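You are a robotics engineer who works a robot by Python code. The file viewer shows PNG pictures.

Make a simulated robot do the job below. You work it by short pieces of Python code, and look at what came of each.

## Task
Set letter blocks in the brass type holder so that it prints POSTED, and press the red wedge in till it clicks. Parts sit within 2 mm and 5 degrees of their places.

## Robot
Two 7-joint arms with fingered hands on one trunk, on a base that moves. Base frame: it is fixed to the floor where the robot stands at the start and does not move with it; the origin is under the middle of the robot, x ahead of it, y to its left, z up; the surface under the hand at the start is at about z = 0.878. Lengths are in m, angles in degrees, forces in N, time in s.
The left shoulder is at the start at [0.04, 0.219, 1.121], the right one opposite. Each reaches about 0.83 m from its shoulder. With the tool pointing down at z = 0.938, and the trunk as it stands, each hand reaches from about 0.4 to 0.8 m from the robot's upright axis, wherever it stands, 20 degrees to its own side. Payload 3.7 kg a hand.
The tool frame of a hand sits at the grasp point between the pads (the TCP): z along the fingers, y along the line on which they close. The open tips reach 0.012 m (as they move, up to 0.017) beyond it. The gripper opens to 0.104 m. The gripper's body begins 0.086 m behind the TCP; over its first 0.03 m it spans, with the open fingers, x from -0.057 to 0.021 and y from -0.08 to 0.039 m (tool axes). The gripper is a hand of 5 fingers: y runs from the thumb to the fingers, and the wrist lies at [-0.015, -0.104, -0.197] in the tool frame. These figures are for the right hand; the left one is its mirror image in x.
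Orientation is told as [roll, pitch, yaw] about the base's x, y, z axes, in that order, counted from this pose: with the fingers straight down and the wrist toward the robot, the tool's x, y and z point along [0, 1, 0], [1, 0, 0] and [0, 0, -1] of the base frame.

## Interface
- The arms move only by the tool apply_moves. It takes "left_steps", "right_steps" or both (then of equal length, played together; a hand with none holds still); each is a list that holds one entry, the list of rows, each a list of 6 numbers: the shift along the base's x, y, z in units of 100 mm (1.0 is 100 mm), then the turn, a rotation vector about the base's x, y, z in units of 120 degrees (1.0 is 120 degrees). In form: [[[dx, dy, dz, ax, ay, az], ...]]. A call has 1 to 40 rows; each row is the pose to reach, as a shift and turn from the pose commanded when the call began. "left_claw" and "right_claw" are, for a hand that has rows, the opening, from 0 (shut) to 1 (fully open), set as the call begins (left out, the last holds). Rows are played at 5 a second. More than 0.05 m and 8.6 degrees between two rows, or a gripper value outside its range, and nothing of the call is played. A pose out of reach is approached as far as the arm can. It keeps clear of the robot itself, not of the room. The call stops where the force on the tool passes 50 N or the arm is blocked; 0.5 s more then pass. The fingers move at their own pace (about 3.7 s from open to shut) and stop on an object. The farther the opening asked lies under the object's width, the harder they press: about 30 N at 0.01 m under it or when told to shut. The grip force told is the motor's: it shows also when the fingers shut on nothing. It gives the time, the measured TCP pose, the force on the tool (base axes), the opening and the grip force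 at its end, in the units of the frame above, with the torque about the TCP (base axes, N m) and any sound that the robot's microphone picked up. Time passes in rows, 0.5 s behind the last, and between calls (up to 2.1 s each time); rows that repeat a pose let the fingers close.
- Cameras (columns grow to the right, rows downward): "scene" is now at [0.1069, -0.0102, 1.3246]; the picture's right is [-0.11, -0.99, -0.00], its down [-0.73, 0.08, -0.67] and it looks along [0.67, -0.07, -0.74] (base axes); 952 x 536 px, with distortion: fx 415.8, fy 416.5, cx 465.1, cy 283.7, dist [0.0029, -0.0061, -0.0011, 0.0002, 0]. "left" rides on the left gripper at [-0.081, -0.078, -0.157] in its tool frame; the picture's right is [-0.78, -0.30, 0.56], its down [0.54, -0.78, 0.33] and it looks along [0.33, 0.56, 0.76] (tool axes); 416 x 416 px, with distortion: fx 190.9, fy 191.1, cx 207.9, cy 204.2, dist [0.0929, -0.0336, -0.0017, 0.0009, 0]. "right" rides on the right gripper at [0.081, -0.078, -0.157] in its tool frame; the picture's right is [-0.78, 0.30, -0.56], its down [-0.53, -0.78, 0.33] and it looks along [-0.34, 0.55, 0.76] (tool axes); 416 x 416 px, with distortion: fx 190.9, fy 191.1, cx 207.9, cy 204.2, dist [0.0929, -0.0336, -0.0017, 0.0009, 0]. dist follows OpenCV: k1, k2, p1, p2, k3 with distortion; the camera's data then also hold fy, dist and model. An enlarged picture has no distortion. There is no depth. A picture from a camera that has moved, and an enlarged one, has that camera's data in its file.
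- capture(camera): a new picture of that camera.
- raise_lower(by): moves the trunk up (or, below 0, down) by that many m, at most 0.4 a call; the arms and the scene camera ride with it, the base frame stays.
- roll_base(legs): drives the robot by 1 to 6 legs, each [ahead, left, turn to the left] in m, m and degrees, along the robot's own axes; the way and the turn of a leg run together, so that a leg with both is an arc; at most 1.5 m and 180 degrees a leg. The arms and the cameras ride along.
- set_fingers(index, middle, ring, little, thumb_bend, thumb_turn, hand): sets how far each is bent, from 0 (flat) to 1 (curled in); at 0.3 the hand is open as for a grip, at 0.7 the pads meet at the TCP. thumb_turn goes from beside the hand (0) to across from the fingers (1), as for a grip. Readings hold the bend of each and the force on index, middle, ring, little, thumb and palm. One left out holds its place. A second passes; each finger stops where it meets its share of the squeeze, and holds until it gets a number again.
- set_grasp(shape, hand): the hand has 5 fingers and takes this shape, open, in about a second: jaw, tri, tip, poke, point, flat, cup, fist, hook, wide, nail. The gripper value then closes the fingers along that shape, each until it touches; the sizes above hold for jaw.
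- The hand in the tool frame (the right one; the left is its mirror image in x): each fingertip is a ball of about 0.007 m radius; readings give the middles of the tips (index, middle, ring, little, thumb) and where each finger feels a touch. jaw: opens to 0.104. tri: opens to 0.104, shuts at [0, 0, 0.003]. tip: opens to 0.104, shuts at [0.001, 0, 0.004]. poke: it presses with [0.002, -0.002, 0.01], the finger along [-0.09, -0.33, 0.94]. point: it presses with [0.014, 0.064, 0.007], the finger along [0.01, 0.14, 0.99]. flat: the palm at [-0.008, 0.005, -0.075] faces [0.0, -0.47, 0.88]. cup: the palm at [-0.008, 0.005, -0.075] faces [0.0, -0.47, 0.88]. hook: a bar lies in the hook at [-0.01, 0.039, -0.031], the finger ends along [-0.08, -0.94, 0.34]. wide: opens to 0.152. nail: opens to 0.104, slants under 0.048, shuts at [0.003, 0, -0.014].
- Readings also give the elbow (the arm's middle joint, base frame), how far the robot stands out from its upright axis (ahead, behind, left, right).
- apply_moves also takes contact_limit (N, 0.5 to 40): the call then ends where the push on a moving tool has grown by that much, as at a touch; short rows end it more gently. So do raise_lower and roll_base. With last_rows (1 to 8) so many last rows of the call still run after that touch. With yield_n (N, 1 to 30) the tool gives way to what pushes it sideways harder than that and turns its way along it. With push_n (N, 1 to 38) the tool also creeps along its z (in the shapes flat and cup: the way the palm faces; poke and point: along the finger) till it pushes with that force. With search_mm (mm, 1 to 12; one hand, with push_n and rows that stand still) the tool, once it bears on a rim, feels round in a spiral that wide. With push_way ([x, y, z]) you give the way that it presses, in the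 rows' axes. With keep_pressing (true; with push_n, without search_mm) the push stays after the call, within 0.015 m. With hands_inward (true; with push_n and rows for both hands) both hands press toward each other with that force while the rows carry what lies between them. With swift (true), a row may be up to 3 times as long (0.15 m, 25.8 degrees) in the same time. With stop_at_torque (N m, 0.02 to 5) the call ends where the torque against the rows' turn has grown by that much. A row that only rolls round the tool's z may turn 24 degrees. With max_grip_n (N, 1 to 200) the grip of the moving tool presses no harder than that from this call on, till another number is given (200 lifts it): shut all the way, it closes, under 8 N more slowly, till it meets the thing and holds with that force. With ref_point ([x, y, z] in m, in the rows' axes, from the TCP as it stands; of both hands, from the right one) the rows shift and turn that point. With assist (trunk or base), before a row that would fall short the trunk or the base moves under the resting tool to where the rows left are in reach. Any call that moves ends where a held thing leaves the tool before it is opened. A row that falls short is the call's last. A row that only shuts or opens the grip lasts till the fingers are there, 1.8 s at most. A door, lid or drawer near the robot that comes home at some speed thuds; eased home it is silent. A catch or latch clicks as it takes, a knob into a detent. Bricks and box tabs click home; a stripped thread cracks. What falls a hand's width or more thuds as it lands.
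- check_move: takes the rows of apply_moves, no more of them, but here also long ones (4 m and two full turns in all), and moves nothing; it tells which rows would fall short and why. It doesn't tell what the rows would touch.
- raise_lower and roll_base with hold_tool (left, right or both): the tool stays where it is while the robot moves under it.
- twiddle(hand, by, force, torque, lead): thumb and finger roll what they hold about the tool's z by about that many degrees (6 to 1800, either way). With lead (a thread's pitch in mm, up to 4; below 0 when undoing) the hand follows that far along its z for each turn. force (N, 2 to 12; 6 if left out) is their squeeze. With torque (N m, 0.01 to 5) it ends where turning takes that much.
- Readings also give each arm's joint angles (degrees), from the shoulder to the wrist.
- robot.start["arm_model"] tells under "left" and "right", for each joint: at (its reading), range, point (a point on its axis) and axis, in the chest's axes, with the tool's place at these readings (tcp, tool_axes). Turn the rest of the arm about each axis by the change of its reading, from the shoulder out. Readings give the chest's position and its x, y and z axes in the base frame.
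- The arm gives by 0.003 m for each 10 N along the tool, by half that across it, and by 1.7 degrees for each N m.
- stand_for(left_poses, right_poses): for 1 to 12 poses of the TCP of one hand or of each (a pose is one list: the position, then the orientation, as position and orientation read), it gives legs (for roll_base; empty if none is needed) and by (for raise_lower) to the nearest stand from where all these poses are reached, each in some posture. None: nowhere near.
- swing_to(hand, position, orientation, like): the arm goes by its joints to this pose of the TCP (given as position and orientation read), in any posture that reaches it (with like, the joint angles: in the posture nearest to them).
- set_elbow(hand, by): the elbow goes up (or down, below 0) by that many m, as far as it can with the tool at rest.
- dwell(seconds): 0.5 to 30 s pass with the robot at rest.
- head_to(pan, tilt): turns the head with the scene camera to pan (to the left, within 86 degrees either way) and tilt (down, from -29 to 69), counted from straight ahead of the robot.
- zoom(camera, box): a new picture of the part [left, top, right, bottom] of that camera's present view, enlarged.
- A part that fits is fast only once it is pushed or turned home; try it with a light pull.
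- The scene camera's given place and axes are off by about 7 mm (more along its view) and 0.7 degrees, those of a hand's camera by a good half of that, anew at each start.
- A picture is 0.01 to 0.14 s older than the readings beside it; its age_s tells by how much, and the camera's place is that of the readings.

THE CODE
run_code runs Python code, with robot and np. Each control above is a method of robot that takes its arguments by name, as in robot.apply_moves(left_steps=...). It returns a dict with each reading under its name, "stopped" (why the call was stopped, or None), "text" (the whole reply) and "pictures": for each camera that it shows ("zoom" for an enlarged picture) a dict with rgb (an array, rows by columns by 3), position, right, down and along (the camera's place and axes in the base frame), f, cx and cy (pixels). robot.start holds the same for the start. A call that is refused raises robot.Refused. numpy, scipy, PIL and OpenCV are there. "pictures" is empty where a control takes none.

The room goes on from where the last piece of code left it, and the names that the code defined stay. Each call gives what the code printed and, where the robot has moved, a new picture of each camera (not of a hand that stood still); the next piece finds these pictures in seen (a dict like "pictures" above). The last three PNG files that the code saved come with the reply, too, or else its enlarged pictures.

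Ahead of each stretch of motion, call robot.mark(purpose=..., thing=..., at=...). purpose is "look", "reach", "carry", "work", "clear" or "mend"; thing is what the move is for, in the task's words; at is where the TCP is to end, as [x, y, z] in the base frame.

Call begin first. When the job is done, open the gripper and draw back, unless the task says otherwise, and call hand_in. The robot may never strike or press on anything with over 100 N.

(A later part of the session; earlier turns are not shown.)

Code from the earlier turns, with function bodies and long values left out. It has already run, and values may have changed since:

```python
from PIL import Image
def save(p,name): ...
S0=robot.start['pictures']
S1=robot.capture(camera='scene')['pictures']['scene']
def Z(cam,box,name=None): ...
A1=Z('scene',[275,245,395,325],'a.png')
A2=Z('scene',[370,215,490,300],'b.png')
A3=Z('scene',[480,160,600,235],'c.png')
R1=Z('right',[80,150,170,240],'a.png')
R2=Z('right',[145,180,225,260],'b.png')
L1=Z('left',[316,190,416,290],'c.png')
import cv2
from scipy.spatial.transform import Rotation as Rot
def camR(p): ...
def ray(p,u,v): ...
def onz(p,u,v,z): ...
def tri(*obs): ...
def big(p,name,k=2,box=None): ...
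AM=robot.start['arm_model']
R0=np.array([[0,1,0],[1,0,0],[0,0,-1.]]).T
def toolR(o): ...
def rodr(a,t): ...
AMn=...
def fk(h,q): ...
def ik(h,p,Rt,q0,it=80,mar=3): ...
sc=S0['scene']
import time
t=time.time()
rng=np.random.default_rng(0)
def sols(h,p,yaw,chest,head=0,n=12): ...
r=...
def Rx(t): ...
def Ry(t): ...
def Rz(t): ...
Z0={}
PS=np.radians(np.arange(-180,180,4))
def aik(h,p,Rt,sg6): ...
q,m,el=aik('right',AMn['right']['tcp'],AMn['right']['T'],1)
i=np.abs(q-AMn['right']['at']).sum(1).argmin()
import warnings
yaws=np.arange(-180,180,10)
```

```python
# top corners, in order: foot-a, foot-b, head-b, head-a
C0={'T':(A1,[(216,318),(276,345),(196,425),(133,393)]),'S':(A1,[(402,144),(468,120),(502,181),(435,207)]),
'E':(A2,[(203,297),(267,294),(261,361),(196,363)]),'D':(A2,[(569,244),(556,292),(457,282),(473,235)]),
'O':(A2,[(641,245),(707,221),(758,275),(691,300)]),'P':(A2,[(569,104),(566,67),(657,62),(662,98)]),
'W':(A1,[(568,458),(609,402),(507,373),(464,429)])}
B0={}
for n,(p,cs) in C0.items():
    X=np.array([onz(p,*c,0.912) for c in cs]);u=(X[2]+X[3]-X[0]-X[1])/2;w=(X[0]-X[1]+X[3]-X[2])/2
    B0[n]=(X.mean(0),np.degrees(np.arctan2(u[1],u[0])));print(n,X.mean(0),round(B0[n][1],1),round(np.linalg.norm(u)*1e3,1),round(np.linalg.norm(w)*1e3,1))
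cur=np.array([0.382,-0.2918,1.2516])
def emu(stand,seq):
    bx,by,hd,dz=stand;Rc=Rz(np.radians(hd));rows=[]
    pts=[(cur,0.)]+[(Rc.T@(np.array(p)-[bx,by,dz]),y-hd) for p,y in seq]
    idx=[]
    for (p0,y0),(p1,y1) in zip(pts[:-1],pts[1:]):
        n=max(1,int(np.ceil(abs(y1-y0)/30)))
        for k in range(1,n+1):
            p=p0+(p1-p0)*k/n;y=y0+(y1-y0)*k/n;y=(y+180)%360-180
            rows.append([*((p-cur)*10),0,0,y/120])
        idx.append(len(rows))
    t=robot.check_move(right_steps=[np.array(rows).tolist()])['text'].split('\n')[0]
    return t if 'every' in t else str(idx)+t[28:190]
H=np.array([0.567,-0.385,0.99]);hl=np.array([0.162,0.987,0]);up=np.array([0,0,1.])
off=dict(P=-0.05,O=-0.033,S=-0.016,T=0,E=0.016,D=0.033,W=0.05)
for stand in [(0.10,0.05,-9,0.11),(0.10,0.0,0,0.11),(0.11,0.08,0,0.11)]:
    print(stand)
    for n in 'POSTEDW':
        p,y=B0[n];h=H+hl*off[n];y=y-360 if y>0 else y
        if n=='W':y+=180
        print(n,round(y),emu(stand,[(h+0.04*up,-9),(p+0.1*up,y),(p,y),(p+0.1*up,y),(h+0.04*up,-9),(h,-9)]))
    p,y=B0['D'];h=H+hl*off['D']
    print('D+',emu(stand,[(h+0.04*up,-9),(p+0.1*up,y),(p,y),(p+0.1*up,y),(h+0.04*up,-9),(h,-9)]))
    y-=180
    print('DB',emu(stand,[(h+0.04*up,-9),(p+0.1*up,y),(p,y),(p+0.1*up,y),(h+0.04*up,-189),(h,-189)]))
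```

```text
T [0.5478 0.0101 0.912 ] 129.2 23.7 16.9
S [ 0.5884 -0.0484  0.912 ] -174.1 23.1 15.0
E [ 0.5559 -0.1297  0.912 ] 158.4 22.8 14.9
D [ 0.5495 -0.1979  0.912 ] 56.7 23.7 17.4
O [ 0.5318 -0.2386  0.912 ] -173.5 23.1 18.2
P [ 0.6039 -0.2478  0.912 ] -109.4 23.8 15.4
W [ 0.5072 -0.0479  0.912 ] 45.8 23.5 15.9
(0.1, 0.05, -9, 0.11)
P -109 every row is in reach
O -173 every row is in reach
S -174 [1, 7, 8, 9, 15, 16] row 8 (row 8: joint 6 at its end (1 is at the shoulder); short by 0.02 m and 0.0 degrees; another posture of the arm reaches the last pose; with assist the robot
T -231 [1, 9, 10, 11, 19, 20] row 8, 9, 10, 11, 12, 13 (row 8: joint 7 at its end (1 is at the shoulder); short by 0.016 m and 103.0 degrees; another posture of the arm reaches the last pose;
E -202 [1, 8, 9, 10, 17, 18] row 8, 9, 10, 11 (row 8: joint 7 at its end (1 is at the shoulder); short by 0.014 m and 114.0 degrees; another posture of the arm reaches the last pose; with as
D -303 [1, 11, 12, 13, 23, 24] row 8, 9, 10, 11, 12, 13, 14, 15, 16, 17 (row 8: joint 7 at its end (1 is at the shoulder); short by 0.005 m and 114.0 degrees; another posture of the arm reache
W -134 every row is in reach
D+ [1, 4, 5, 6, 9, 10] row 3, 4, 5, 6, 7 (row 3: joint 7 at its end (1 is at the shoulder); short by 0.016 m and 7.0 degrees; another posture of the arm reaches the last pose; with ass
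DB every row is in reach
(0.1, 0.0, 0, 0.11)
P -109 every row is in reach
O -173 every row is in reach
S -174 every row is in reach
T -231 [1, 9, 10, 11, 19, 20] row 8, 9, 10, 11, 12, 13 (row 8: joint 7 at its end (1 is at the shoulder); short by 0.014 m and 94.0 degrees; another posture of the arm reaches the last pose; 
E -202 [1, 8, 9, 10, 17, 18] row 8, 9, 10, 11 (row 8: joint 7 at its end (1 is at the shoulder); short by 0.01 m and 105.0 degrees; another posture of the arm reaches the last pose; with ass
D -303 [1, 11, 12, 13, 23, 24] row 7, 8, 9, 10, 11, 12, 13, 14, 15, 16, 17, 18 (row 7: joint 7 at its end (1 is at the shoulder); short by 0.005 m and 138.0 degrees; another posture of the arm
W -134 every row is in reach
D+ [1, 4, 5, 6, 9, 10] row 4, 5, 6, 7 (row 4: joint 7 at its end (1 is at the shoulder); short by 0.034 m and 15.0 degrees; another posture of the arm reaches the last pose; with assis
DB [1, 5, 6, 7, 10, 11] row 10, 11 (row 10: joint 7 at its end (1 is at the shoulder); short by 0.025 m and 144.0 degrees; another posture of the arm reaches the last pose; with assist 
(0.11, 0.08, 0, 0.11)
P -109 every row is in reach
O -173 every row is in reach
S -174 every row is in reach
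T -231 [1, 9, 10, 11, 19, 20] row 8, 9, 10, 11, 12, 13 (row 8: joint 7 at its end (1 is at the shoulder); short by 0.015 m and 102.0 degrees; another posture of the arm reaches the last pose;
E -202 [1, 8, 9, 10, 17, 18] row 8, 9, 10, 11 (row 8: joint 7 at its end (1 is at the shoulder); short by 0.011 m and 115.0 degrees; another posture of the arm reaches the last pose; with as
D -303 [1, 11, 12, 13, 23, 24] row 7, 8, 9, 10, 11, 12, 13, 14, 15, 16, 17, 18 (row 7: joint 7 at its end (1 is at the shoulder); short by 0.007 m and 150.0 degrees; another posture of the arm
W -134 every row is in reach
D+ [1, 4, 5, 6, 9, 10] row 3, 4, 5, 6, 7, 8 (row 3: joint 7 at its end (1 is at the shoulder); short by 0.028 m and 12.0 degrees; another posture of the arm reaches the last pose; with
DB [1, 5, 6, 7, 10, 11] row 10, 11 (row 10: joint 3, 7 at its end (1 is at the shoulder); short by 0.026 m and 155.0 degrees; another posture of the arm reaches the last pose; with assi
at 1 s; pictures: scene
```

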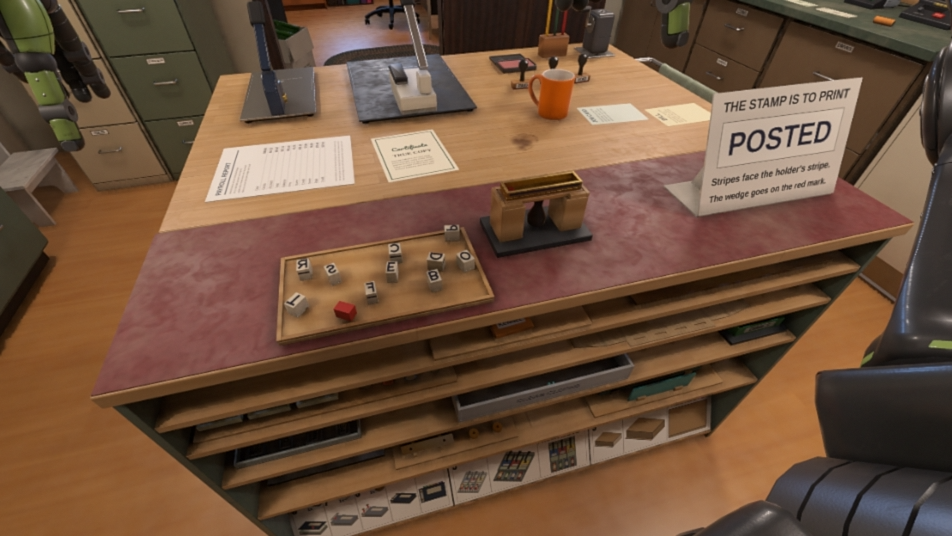

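```python
def emu(stand,seq):
    bx,by,hd,dz=stand;Rc=Rz(np.radians(hd));rows=[]
    pts=[(cur,0.)]+[(Rc.T@(np.array(p)-[bx,by,dz]),y-hd) for p,y in seq]
    idx=[]
    for (p0,y0),(p1,y1) in zip(pts[:-1],pts[1:]):
        n=max(1,int(np.ceil(abs(y1-y0)/30)))
        for k in range(1,n+1):
            p=p0+(p1-p0)*k/n;y=y0+(y1-y0)*k/n
            rows.append([*((p-cur)*10),0,0,y/120])
        idx.append(len(rows))
    t=robot.check_move(right_steps=[np.array(rows).tolist()])['text'].split('\n')[0]
    return 'ok' if 'every' in t else str(idx)+t[28:170].replace('(1 is at the shoulder)','')
def teststand(stand,names='POSTEDW'):
    print(stand)
    for n in names:
        p,y=B0[n];h=H+hl*off[n];y=y-360 if y>0 else y
        if n=='W':y+=180
        print(' ',n,round(y),emu(stand,[(h+0.04*up,-9),(p+0.07*up,y),(p,y),(p+0.07*up,y),(h+0.04*up,-9),(h,-9)]))
    p,y=B0['D'];h=H+hl*off['D']
    y-=180
    print('  DB',emu(stand,[(h+0.04*up,-9),(p+0.07*up,y),(p,y),(p+0.07*up,y),(h+0.04*up,-189),(h,-189)]))
for stand in [(0.10,0.0,-9,0.11),(0.10,0.0,0,0.11),(0.11,0.08,0,0.11),(0.12,0.04,0,0.11)]: teststand(stand)
```

```text
(0.1, 0.0, -9, 0.11)
  P -109 ok
  O -173 ok
  S -174 [1, 7, 8, 9, 15, 16] row 7, 8, 9, 10 (row 7: joint 2, 3, 6 at its end ; short by 0.023 m and 10.0 degrees; another posture of the arm reache
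  T -231 ok
  E -202 ok
  D -303 ok
  W -134 ok
  DB ok
(0.1, 0.0, 0, 0.11)
  P -109 ok
  O -173 ok
  S -174 ok
  T -231 ok
  E -202 ok
  D -303 ok
  W -134 ok
  DB ok
(0.11, 0.08, 0, 0.11)
  P -109 ok
  O -173 ok
  S -174 ok
  T -231 ok
  E -202 ok
  D -303 ok
  W -134 ok
  DB ok
(0.12, 0.04, 0, 0.11)
  P -109 ok
  O -173 ok
  S -174 ok
  T -231 ok
  E -202 ok
  D -303 ok
  W -134 ok
  DB ok
at 1 s; pictures: scene
```

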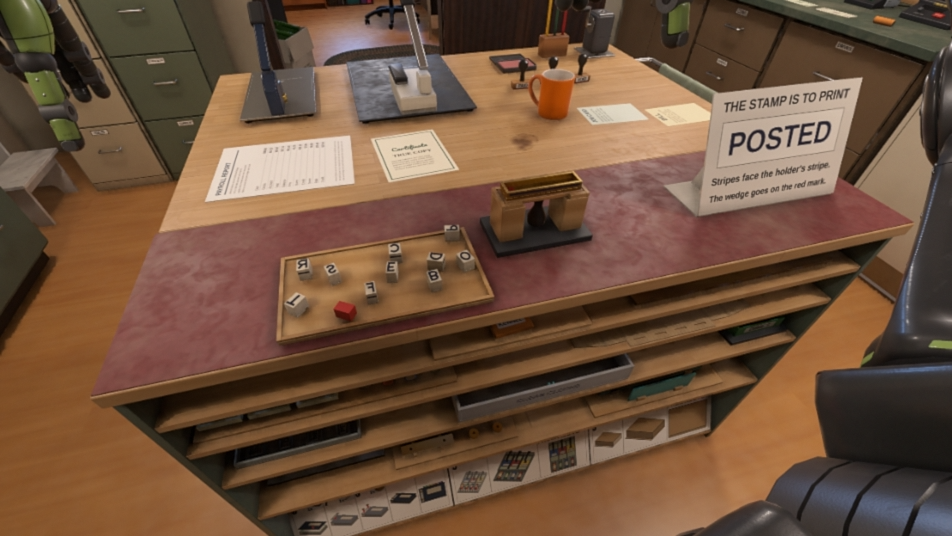

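```python
V={}
def mosaic(cam,key,n=3):
    ps=[]
    if cam=='scene':
        boxes=[[i*952/n,j*536/n,(i+1)*952/n,(j+1)*536/n] for i in range(n) for j in range(n)]
    else: boxes=[[i*416/n,j*416/n,(i+1)*416/n,(j+1)*416/n] for i in range(n) for j in range(n)]
    for b in boxes: ps.append(Z(cam,[int(round(v)) for v in b]))
    V[key]=dict(cam=cam,tiles=ps,full=robot.capture(camera=cam)['pictures'][cam]);return ps
t=time.time()
mosaic('right','r0',4);mosaic('left','l0',4);mosaic('scene','s1',3);print(time.time()-t)
def proj(p,X):
    X=np.asarray(X,float);Y=(X-np.array(p['position']))@camR(p)
    x=Y[...,0]/Y[...,2];y=Y[...,1]/Y[...,2]
    if 'dist' in p:
        k1,k2,p1,p2,k3=p['dist'];r2=x*x+y*y;g=1+k1*r2+k2*r2*r2
        x,y=x*g+2*p1*x*y+p2*(r2+2*x*x),y*g+p1*(r2+2*y*y)+2*p2*x*y
    uv=np.stack([p['f']*x+p['cx'],p.get('fy',p['f'])*y+p['cy']],-1)
    uv[Y[...,2]<=0.01]=-1e5
    return uv
def ortho(tiles,z,x0,x1,y0,y1,res):
    xs=np.arange(x1,x0,-res);ys=np.arange(y1,y0,-res)
    G=np.stack([*np.meshgrid(xs,ys,indexing='ij'),np.full((len(xs),len(ys)),z)],-1)
    out=np.zeros(G.shape,np.uint8)
    for p in tiles:
        uv=proj(p,G).astype(np.float32);h,w=p['rgb'].shape[:2]
        m=(uv[...,0]>=0)&(uv[...,0]<=w-1)&(uv[...,1]>=0)&(uv[...,1]<=h-1)
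        if m.any(): out[m]=cv2.remap(p['rgb'],uv[...,0],uv[...,1],cv2.INTER_CUBIC,borderMode=cv2.BORDER_REPLICATE)[m]
    return out
for k,n in zip(('r0','l0','s1'),'abc'):
    Image.fromarray(ortho(V[k]['tiles'],0.878,0.40,1.05,-0.65,0.25,0.0008)).save(n+'.png')
```

```text
38.51466512680054
at 1 s; pictures: a.png, b.png, c.png
```

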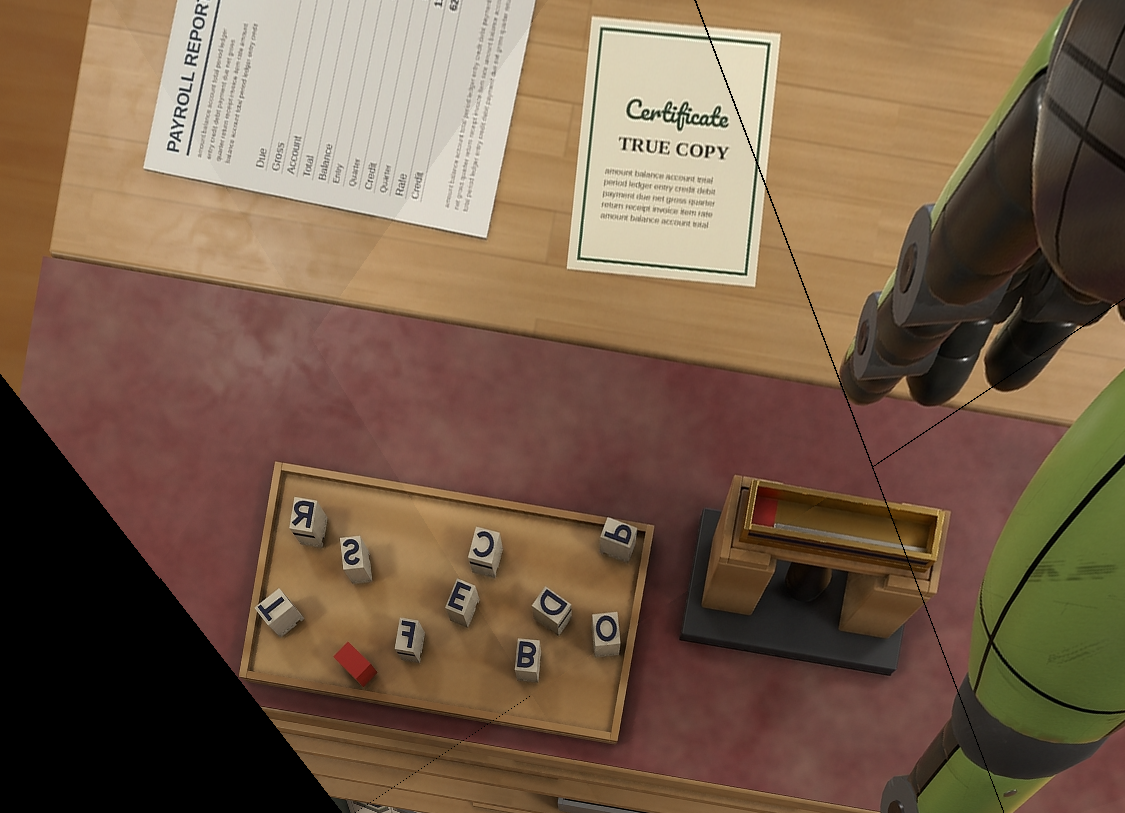

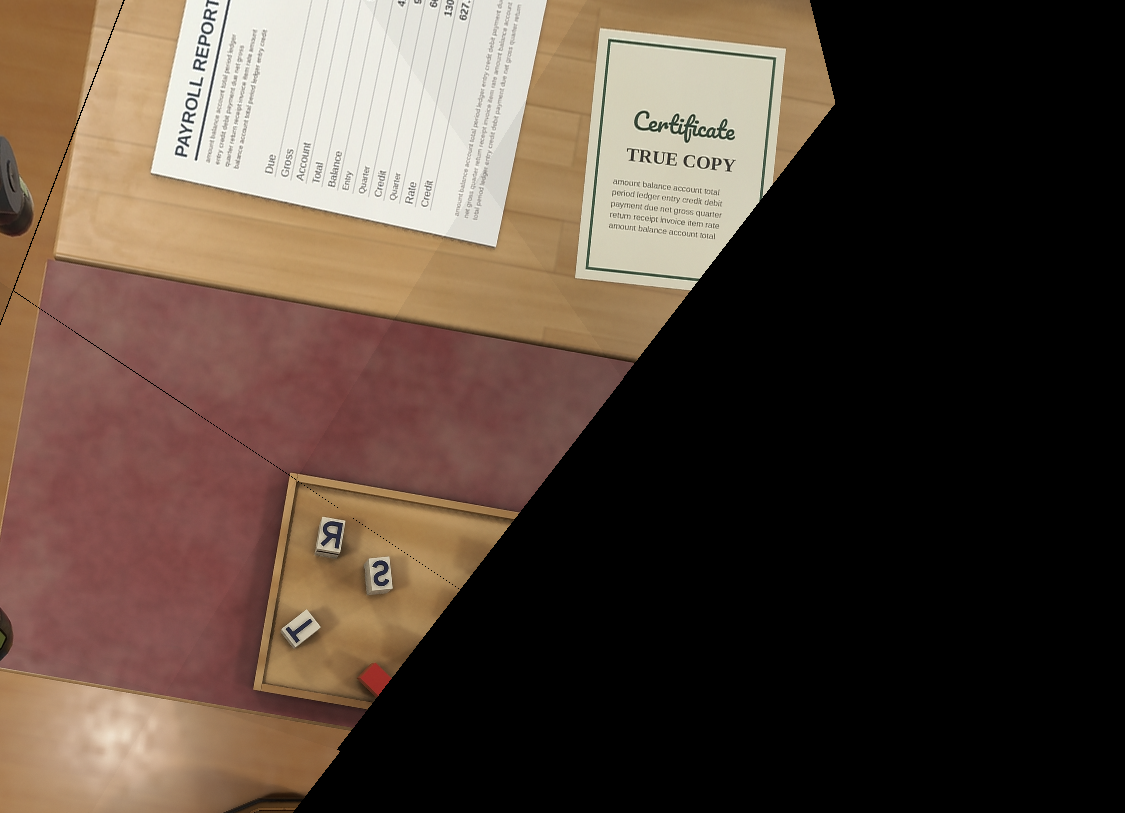

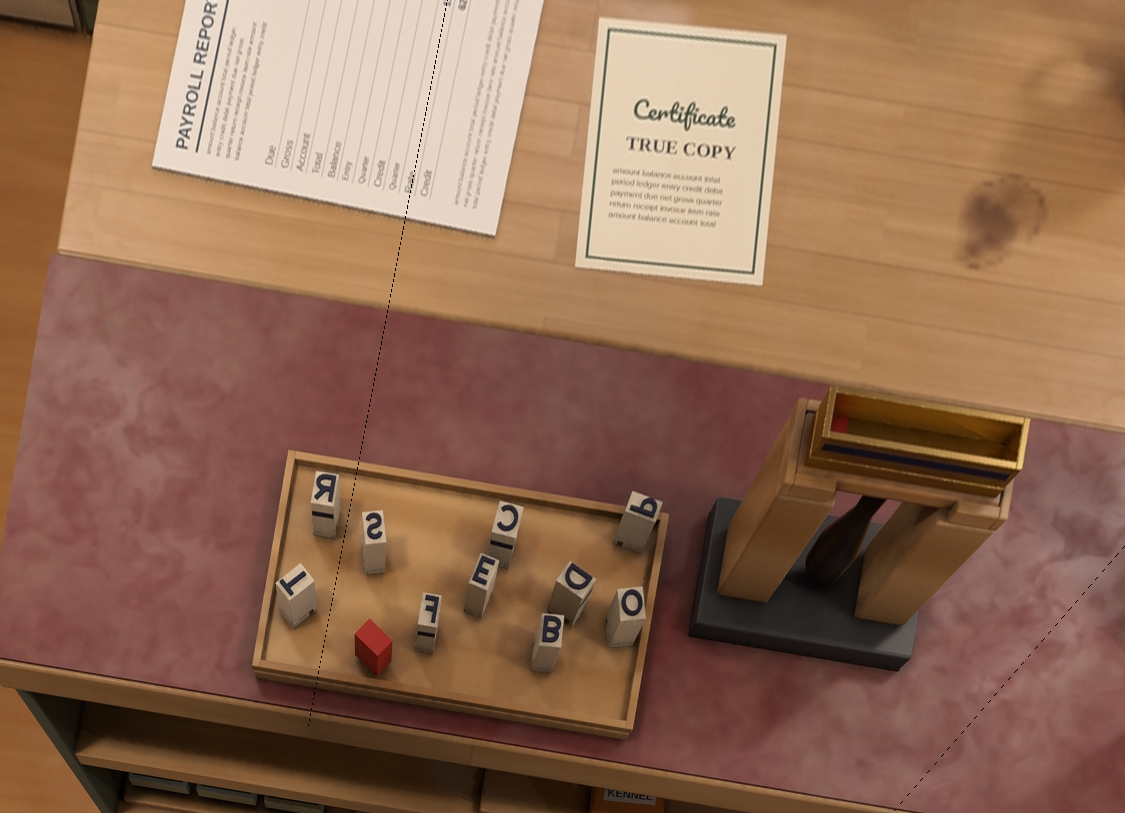

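```python
V['r0']['state']=r0s=dict(right_position=[0.3824,-0.2919,1.2514],right_orientation=[0.1,0.1,0.1])
robot.mark(purpose='reach',thing='letter blocks',at=[0.492,-0.242,1.36])
r=robot.raise_lower(by=0.11);print(r['stopped'],r['chest position'])
r=robot.roll_base(legs=[[0.11,0.05,0]]);print(r['text']);last=r
```

```text
None [0.0042, -0.0001, 1.2312]
clock: 5.1
left_position: [0.6913, 0.1665, 1.2852]
left_orientation: [-0.1, 0.2, -0.1]
left_contact_force: [-0.1, 0.0, -0.9]
left_torque: [-0.01, -0.04, 0.03]
left_width: 0.1037
left_grip_force: 0.0
left_shape: jaw
left_bend: [0.3, 0.3, 0.3, 0.3, 0.3, 0.97]
left_finger forces: [0.0, 0.0, 0.0, 0.0, 0.0, 0.1]
left_fingertips: [[-0.0059, 0.0582, 0.0031], [0.0109, 0.0596, 0.0038], [0.0275, 0.0597, 0.0003], [0.0438, 0.0569, -0.0191], [-0.0006, -0.0584, 0.0023]]
left_joint angles: [104.3, 23.0, -62.2, 75.9, 64.8, -101.7, 45.2]
left_elbow: [0.4399, 0.3721, 1.3124]
right_position: [0.4931, -0.2427, 1.3613]
right_orientation: [0.1, 0.2, -0.2]
right_contact_force: [-0.4, 0.7, 0.3]
right_torque: [0.01, 0.01, 0.0]
right_width: 0.1037
right_grip_force: 0.1
right_shape: jaw
right_bend: [0.3, 0.3, 0.3, 0.3, 0.3, 0.97]
right_finger forces: [0.0, 0.1, 0.0, 0.0, 0.1, 0.0]
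right_fingertips: [[0.0068, 0.0576, 0.0029], [-0.0115, 0.0586, 0.0042], [-0.0285, 0.0585, 0.0005], [-0.0427, 0.0573, -0.0188], [0.0, -0.0587, 0.0026]]
right_joint angles: [122.8, 57.9, -60.9, 102.7, -86.4, 115.3, -134.8]
right_elbow: [0.2979, -0.4293, 1.3395]
trunk travel left (down, up): [-0.468, 0.003]
robot x, y, heading: [0.1125, 0.0502, -0.2]
stands out: [0.655, 0.289, 0.405, 0.555]
chest position: [0.116, 0.0484, 1.2311]
chest axes: [[1.0, -0.003, -0.0039], [0.003, 1.0, 0.0004], [0.0039, -0.0005, 1.0]]
head pan, tilt: [-25.0, 44.9]
at 5 s; pictures: scene, right, left
```

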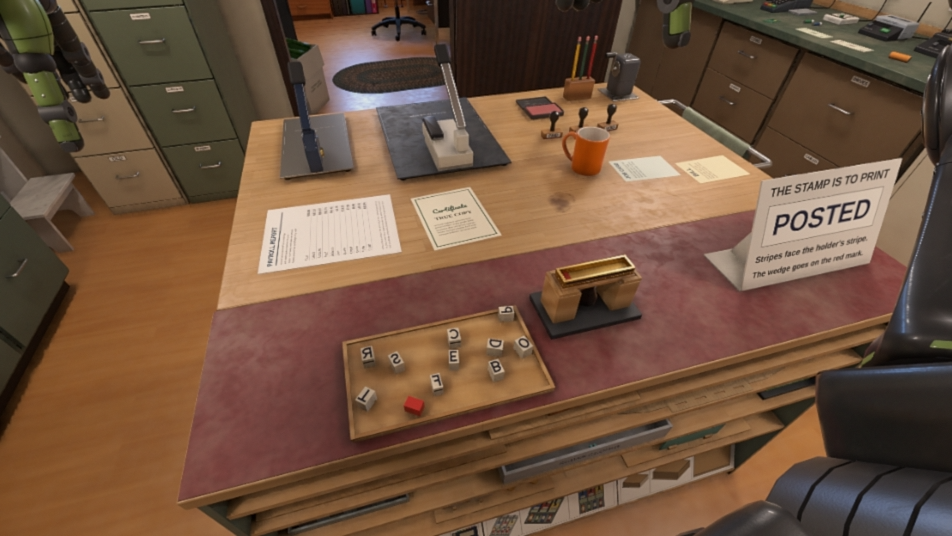

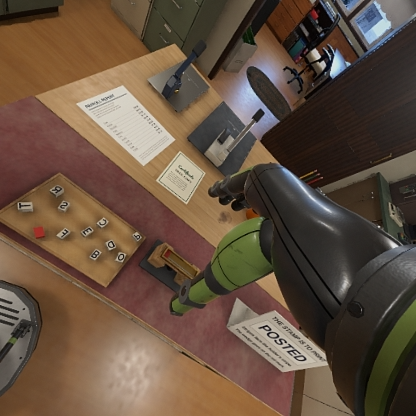

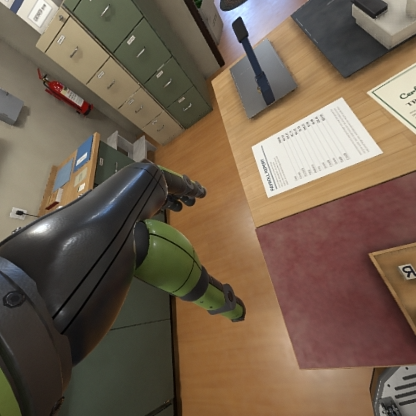

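```python
mosaic('right','r1',4);mosaic('scene','s2',3);mosaic('left','l1',3);V['r1']['state']=last
B1=Z('scene',[335,335,485,425],'a.png')
B2=Z('scene',[425,298,575,388],'b.png')
B3=Z('scene',[515,245,665,340],'c.png')
print({k:v for k,v in V['r1']['full'].items() if k!='rgb'})
```

```text
{'position': array([ 0.4165, -0.1622,  1.5199]), 'right': array([ 0.2956, -0.7782,  0.5541]), 'down': array([-0.7797, -0.5316, -0.3307]), 'along': array([ 0.5519, -0.3343, -0.7639]), 'f': 190.9, 'cx': 207.9, 'cy': 204.2, 'fy': 191.1, 'dist': array([ 0.0929, -0.0336, -0.0017,  0.0009,  0.    ]), 'model': 'radial', 'age_s': 0.022}
at 5 s; pictures: a.png, b.png, c.png
```

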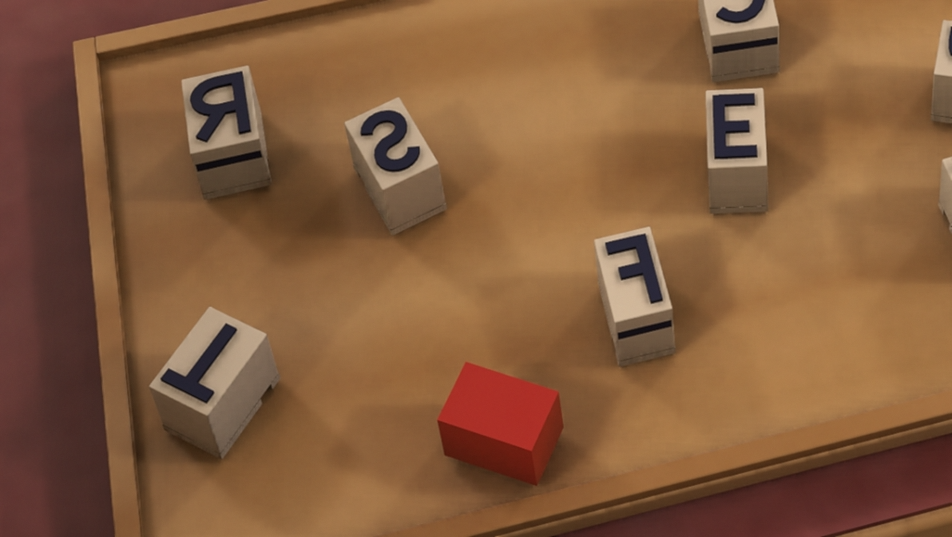

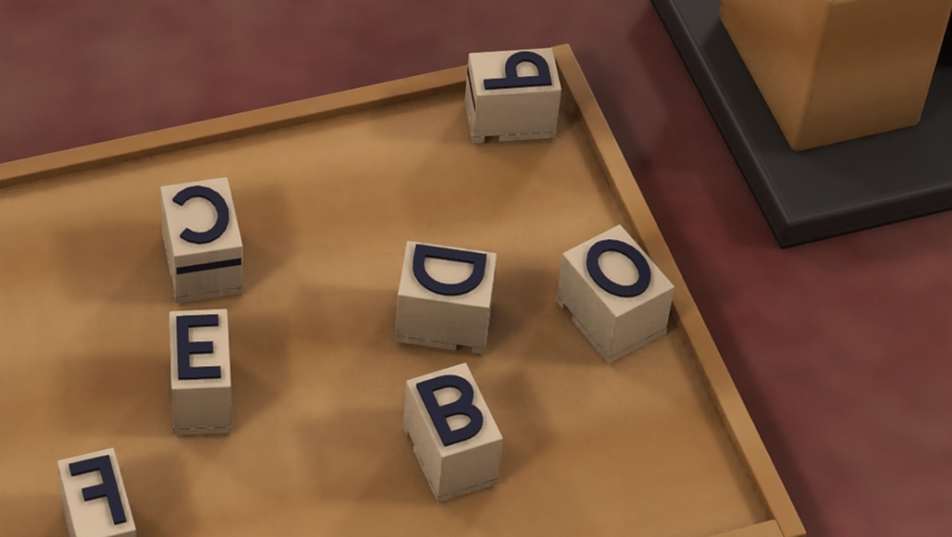

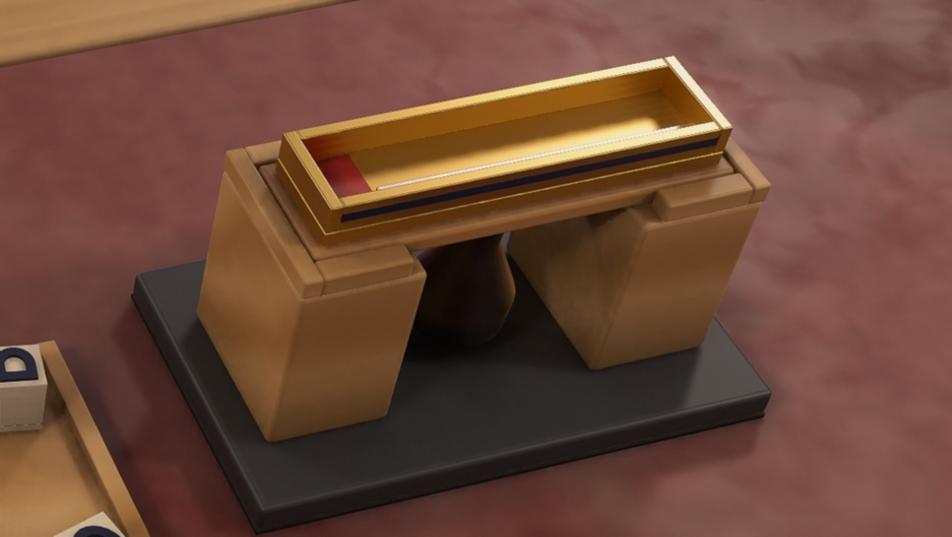

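```python
cmd=dict(p=np.array(last['right_position']),yaw=-0.15)
LOG=[]
def show(r):
    print('t',r['clock'],'stop',r['stopped'],'| pos',r['right_position'],r['right_orientation'],'cmd',cmd['p'],round(cmd['yaw'],2),'| F',r['right_contact_force'],'T',r['right_torque'],'| w',r['right_width'],'g',r['right_grip_force'],r['right_finger forces'])
    print('   tips',r['right_fingertips'][0],r['right_fingertips'][4],'q',r['right_joint angles'],'chest',r['chest position'])
    for l in r['text'].split('\n'):
        k=l.split(':')[0]
        if k not in robot.start and not k.startswith('left'): print('   >>',l)
def play(poses,check=False,**kw):
    global last
    rows=[[*((np.array(p)-cmd['p'])*10),0,0,(y-cmd['yaw'])/120] for p,y in poses]
    rows=np.array(rows).tolist()
    if check: return robot.check_move(right_steps=[rows])['text'].split('\n')[0]
    r=robot.apply_moves(right_steps=[rows],**kw)
    if r['stopped'] is None: cmd['p']=np.array(poses[-1][0],float);cmd['yaw']=poses[-1][1]
    else: cmd['p']=np.array(r['right_position']);cmd['yaw']+=(r['right_orientation'][2]-cmd['yaw']+180)%360-180
    last=r;LOG.append((dict(cmd),{k:v for k,v in r.items() if k!='pictures'}));show(r);return r
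def path(wps,vs=0.035,vy=8.0,ease=True):
    # rounded polyline through waypoints (pos,yaw)
    P=np.array([[*cmd['p'],cmd['yaw']]]+[[*p,y] for p,y in wps],float)
    for _ in range(3):
        if len(P)<3:break
        Q=[P[0]]
        for i in range(len(P)-1):
            a,b=P[i],P[i+1];L=max(np.linalg.norm(b[:3]-a[:3]),1e-6);f=min(0.25,0.015/L)
            if i>0:Q.append(a+(b-a)*f)
            if i<len(P)-2:Q.append(b-(b-a)*f)
        Q.append(P[-1]);P=np.array(Q)
    d=np.diff(P,axis=0);c=np.maximum(np.linalg.norm(d[:,:3],axis=1)/vs,np.abs(d[:,3])/vy);s=np.r_[0,np.cumsum(c)]
    n=1
    while True:
        w=np.array([min(1,(i+1)/3,(n-i)/3) if ease else 1 for i in range(n)])
        if w.sum()>=s[-1]:break
        n+=1
    t=np.cumsum(w)/w.sum()*s[-1]
    O=np.array([np.interp(t,s,P[:,k]) for k in range(4)]).T
    return [(o[:3],o[3]) for o in O]
ps=path([([0.575,-0.246,1.10],-55)])
print(len(ps),play(ps,check=True))
robot.mark(purpose='reach',thing='letter block P',at=[0.602,-0.245,0.912])
r=robot.set_grasp(shape='tip',hand='right');print(r['right_fingertips'],r['right_bend'])
r=play(ps,right_claw=0.42);print(r['right_fingertips'],r['right_bend'])
```

```text
10 every row is in reach
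[[0.0003, 0.0579, 0.0016], [-0.0099, -0.0039, -0.0426], [-0.0248, -0.0068, -0.052], [-0.0361, -0.0096, -0.0546], [0.0, -0.0587, 0.0026]] [0.31, 0.9, 0.93, 0.92, 0.33, 0.97]
t 8.6 stop None | pos [0.5728, -0.2459, 1.0984] [0.2, 0.3, -55.2] cmd [ 0.575 -0.246  1.1  ] -55.0 | F [-0.9, -0.3, -1.3] T [0.04, 0.0, 0.02] | w 0.0432 g 0.0 [0.1, 0.0, 0.1, 0.0, 0.0, 0.0]
   tips [0.0001, 0.0287, 0.0037] [-0.0004, -0.0298, 0.0032] q [109.7, 54.2, -100.5, 116.8, -111.2, 105.3, -68.0] chest [0.1154, 0.0479, 1.2302]
   >> right joints allow a turn about the tool's z of: [260.0, -80.0]
[[0.0001, 0.0287, 0.0037], [-0.0092, -0.0046, -0.0473], [-0.0251, -0.0073, -0.0552], [-0.0357, -0.0074, -0.062], [-0.0004, -0.0298, 0.0032]] [0.52, 0.93, 0.95, 0.96, 0.53, 1.0]
at 9 s; pictures: scene, right
```

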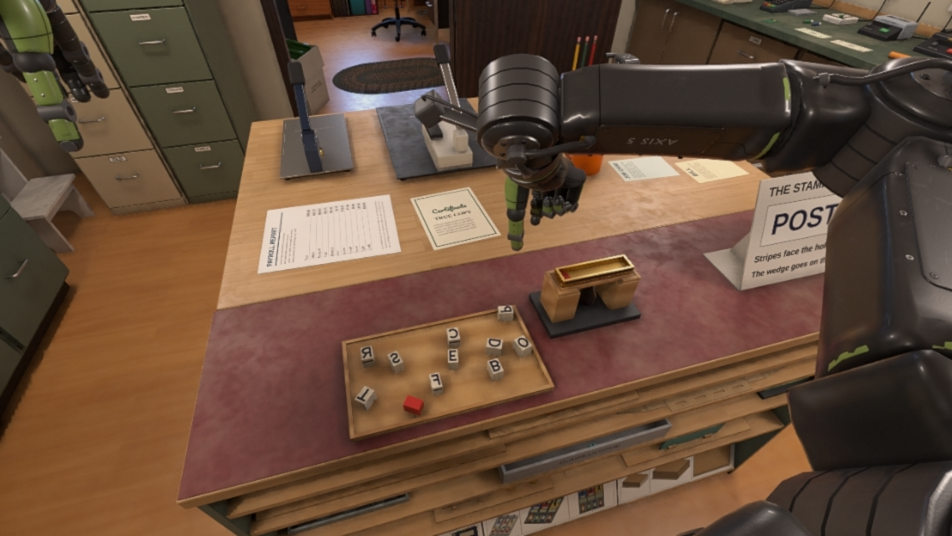

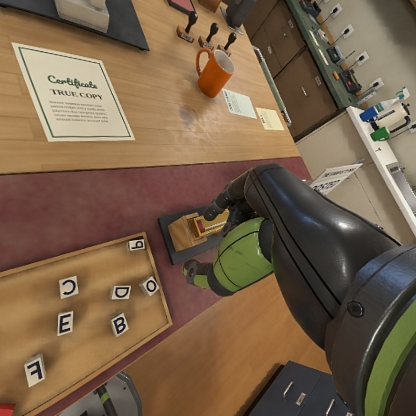

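```python
mosaic('right','r2',4);V['r2']['state']=last
mosaic('scene','s3',3);V['s3']['state']=last
ps=path([([0.600,-0.243,0.965],-109.5)],vs=0.025)
print(len(ps),play(ps,check=True))
r=play(ps)
mosaic('right','r3',4);V['r3']['state']=last
mosaic('scene','s4',3);V['s4']['state']=last
```

```text
9 every row is in reach
t 11.5 stop None | pos [0.598, -0.2424, 0.9666] [0.1, -0.1, -109.8] cmd [ 0.6   -0.243  0.965] -109.5 | F [-0.1, -0.2, 0.5] T [0.0, 0.01, 0.0] | w 0.0435 g 0.0 [0.0, 0.0, 0.0, 0.0, 0.1, 0.0]
   tips [0.0001, 0.0287, 0.0037] [-0.0004, -0.0298, 0.0032] q [97.4, 34.7, -113.7, 87.0, -95.6, 105.7, -20.2] chest [0.1163, 0.0488, 1.2305]
   >> right joints allow a turn about the tool's z of: [210.0, -130.0]
at 12 s; pictures: scene, right, 221_zoom.png, 222_zoom.png, 223_zoom.png
```

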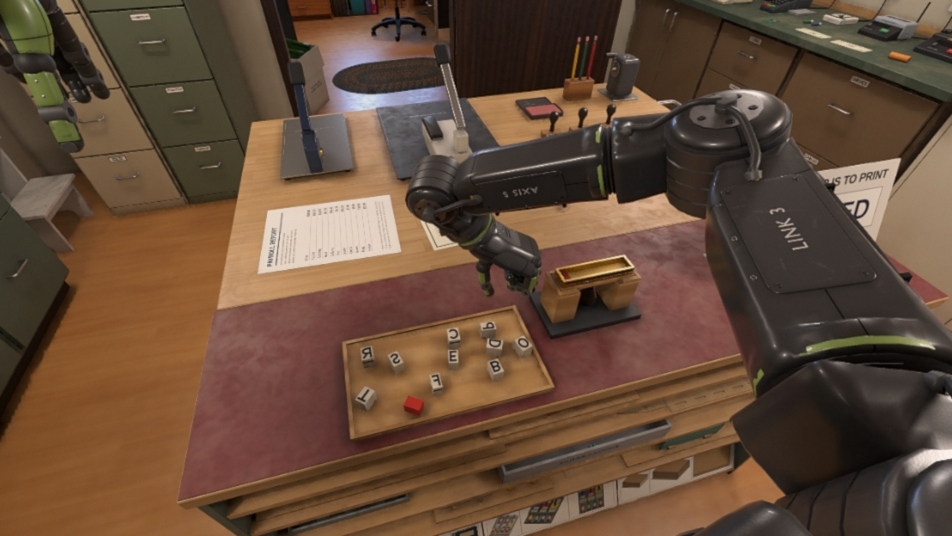

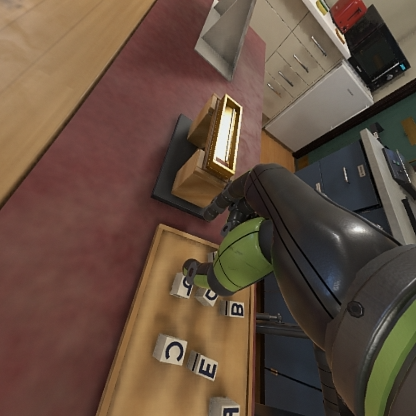

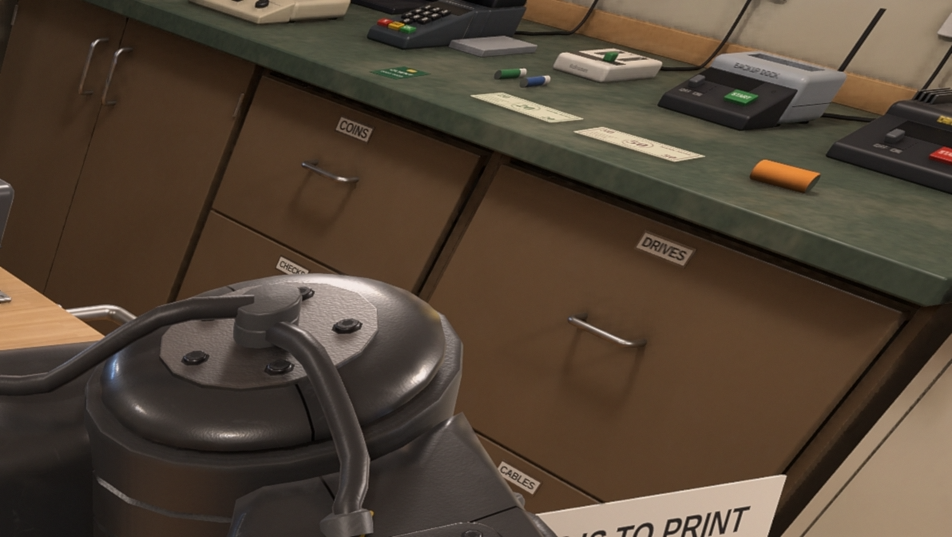

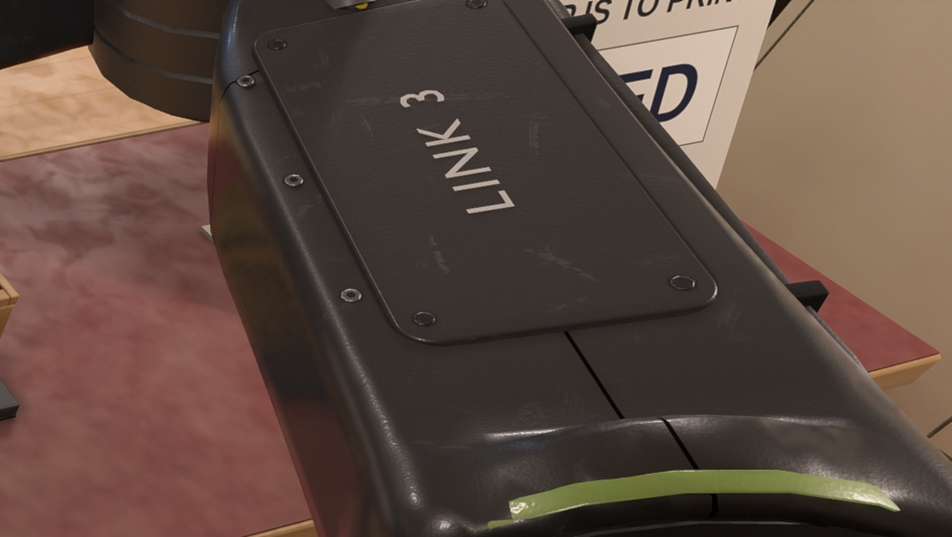

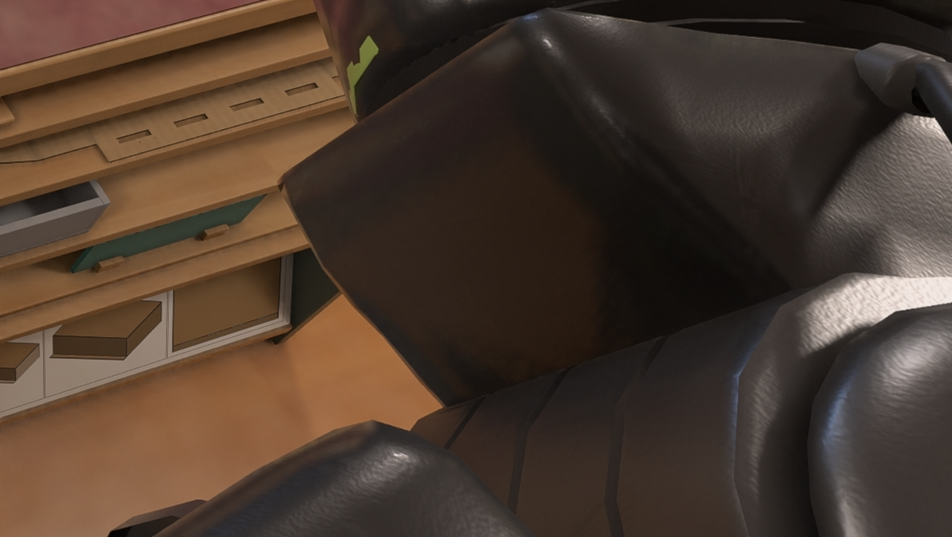

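```python
B4=Z('scene',[425,270,585,385],'a.png')
R4=Z('right',[150,240,260,350]);big(R4,'b.png')
R5=Z('right',[150,85,270,205]);big(R5,'c.png')
r=robot.capture(camera='scene');print(r['text'])
```

```text
taken
at 12 s; pictures: a.png, b.png, c.png
```

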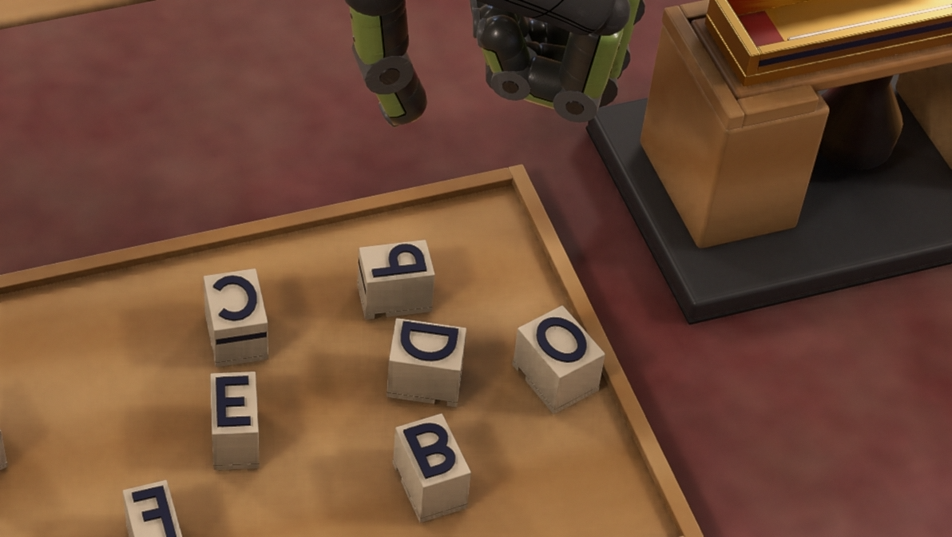

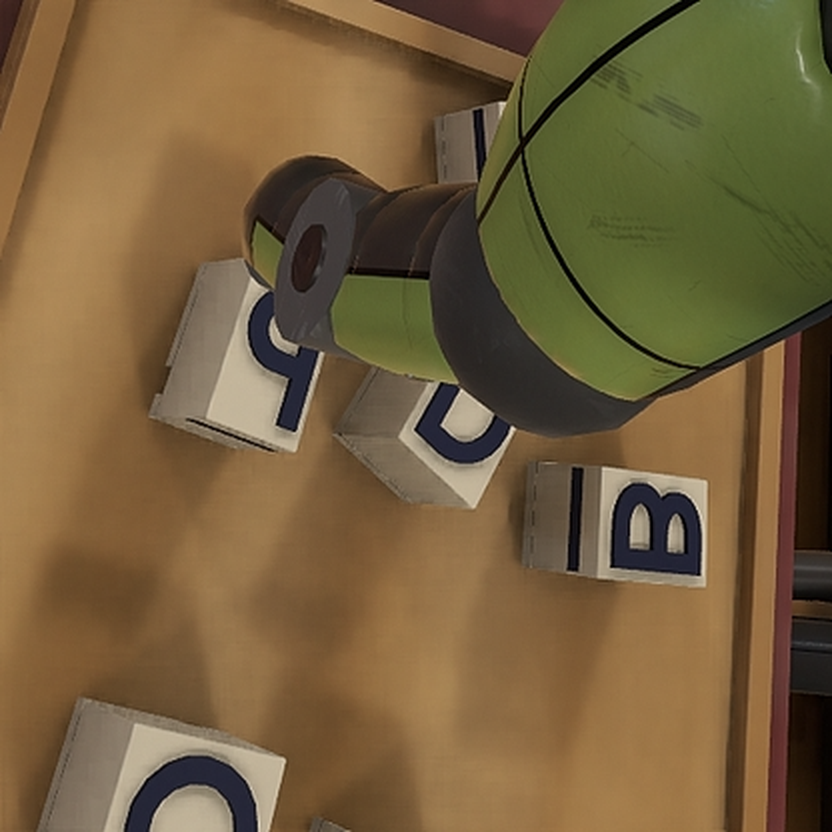

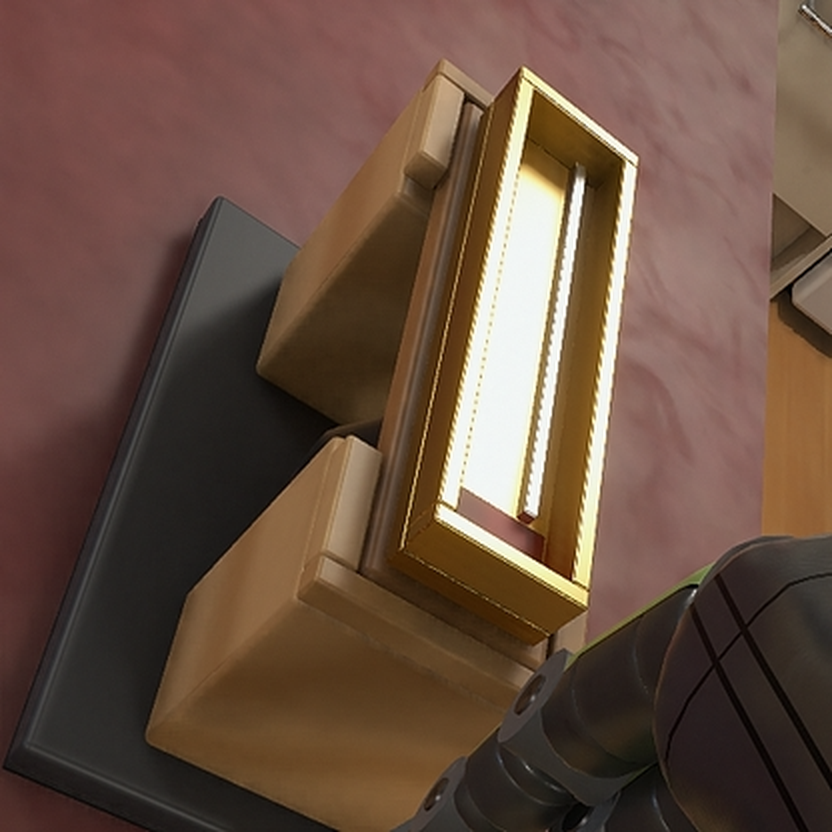

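```python
V['s1']['tiles']+=[A1,A2,A3];V['r0']['tiles']+=[R1,R2];V['l0']['tiles']+=[L1];V['s2']['tiles']+=[B1,B2,B3];V['s4']['tiles']+=[B4];V['r3']['tiles']+=[R4,R5]
def nrm(p,u,v,k=1):
    u=(u+0.5)/k-0.5;v=(v+0.5)/k-0.5
    return np.array([(u-p['cx'])/p['f'],(v-p['cy'])/p['f']])
def sample(view,xy):
    out=np.zeros(xy.shape[:-1]+(3,),np.float32);ok=np.zeros(xy.shape[:-1],bool)
    for p in sorted(view['tiles'],key=lambda p:p['f']):
        u=(xy[...,0]*p['f']+p['cx']).astype(np.float32);v=(xy[...,1]*p['f']+p['cy']).astype(np.float32);h,w=p['rgb'].shape[:2]
        m=(u>=-0.6)&(u<=w-0.4)&(v>=-0.6)&(v<=h-0.4)
        if m.any(): out[m]=cv2.remap(p['rgb'],u,v,cv2.INTER_CUBIC,borderMode=cv2.BORDER_REPLICATE)[m];ok|=m
    return out,ok
for k,v in V.items():
    v['R']=v['R0']=camR(v['full']);v['t']=v['t0']=np.array(v['full']['position'])
def pn(v,X):
    Y=(np.asarray(X)-v['t'])@v['R'];return Y[...,:2]/np.maximum(Y[...,2:],1e-3)
def virt(v,X,half,n=400,upv=None):
    d=np.array(X)-v['t'];D=np.linalg.norm(d);a=d/D
    rt=np.cross(a,[0,0,1] if upv is None else upv);rt/=np.linalg.norm(rt);dn=np.cross(a,rt)
    g=(np.arange(n)-(n-1)/2)*2*half/n
    G=np.array(X)+g[None,:,None]*rt+g[:,None,None]*dn
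    im,ok=sample(v,pn(v,G))
    return dict(rgb=im.astype(np.uint8),position=v['t'].copy(),right=rt,down=dn,along=a,f=D*n/(2*half),cx=(n-1)/2,cy=(n-1)/2)
v1=virt(V['r2'],[0.56,-0.18,0.91],0.09,900);save(v1,'a.png')
v2=virt(V['r3'],[0.57,-0.16,0.91],0.07,900);save(v2,'b.png')
v3=virt(V['r1'],[0.56,-0.18,0.91],0.22,1400,upv=[1,0,0]);Image.fromarray(v3['rgb'][400:1000]).save('c.png')
for k in ('r0','r1','r2','r3'):
    s=V[k]['state'];Rt=toolR(s['right_orientation']);print(k,Rt.T@(V[k]['t0']-s['right_position']),Rot.from_matrix(Rt.T@V[k]['R0']).as_rotvec(degrees=True))
```

```text
r0 [ 0.0822 -0.0787 -0.1577] [-38.7122  38.5255 143.7722]
r1 [ 0.0805 -0.0774 -0.1582] [-38.5734  38.4886 143.6144]
r2 [ 0.0823 -0.0776 -0.1588] [-38.746   38.6173 143.5949]
r3 [ 0.0818 -0.0768 -0.1576] [-38.6628  38.5338 143.6387]
at 12 s; pictures: a.png, b.png, c.png
```

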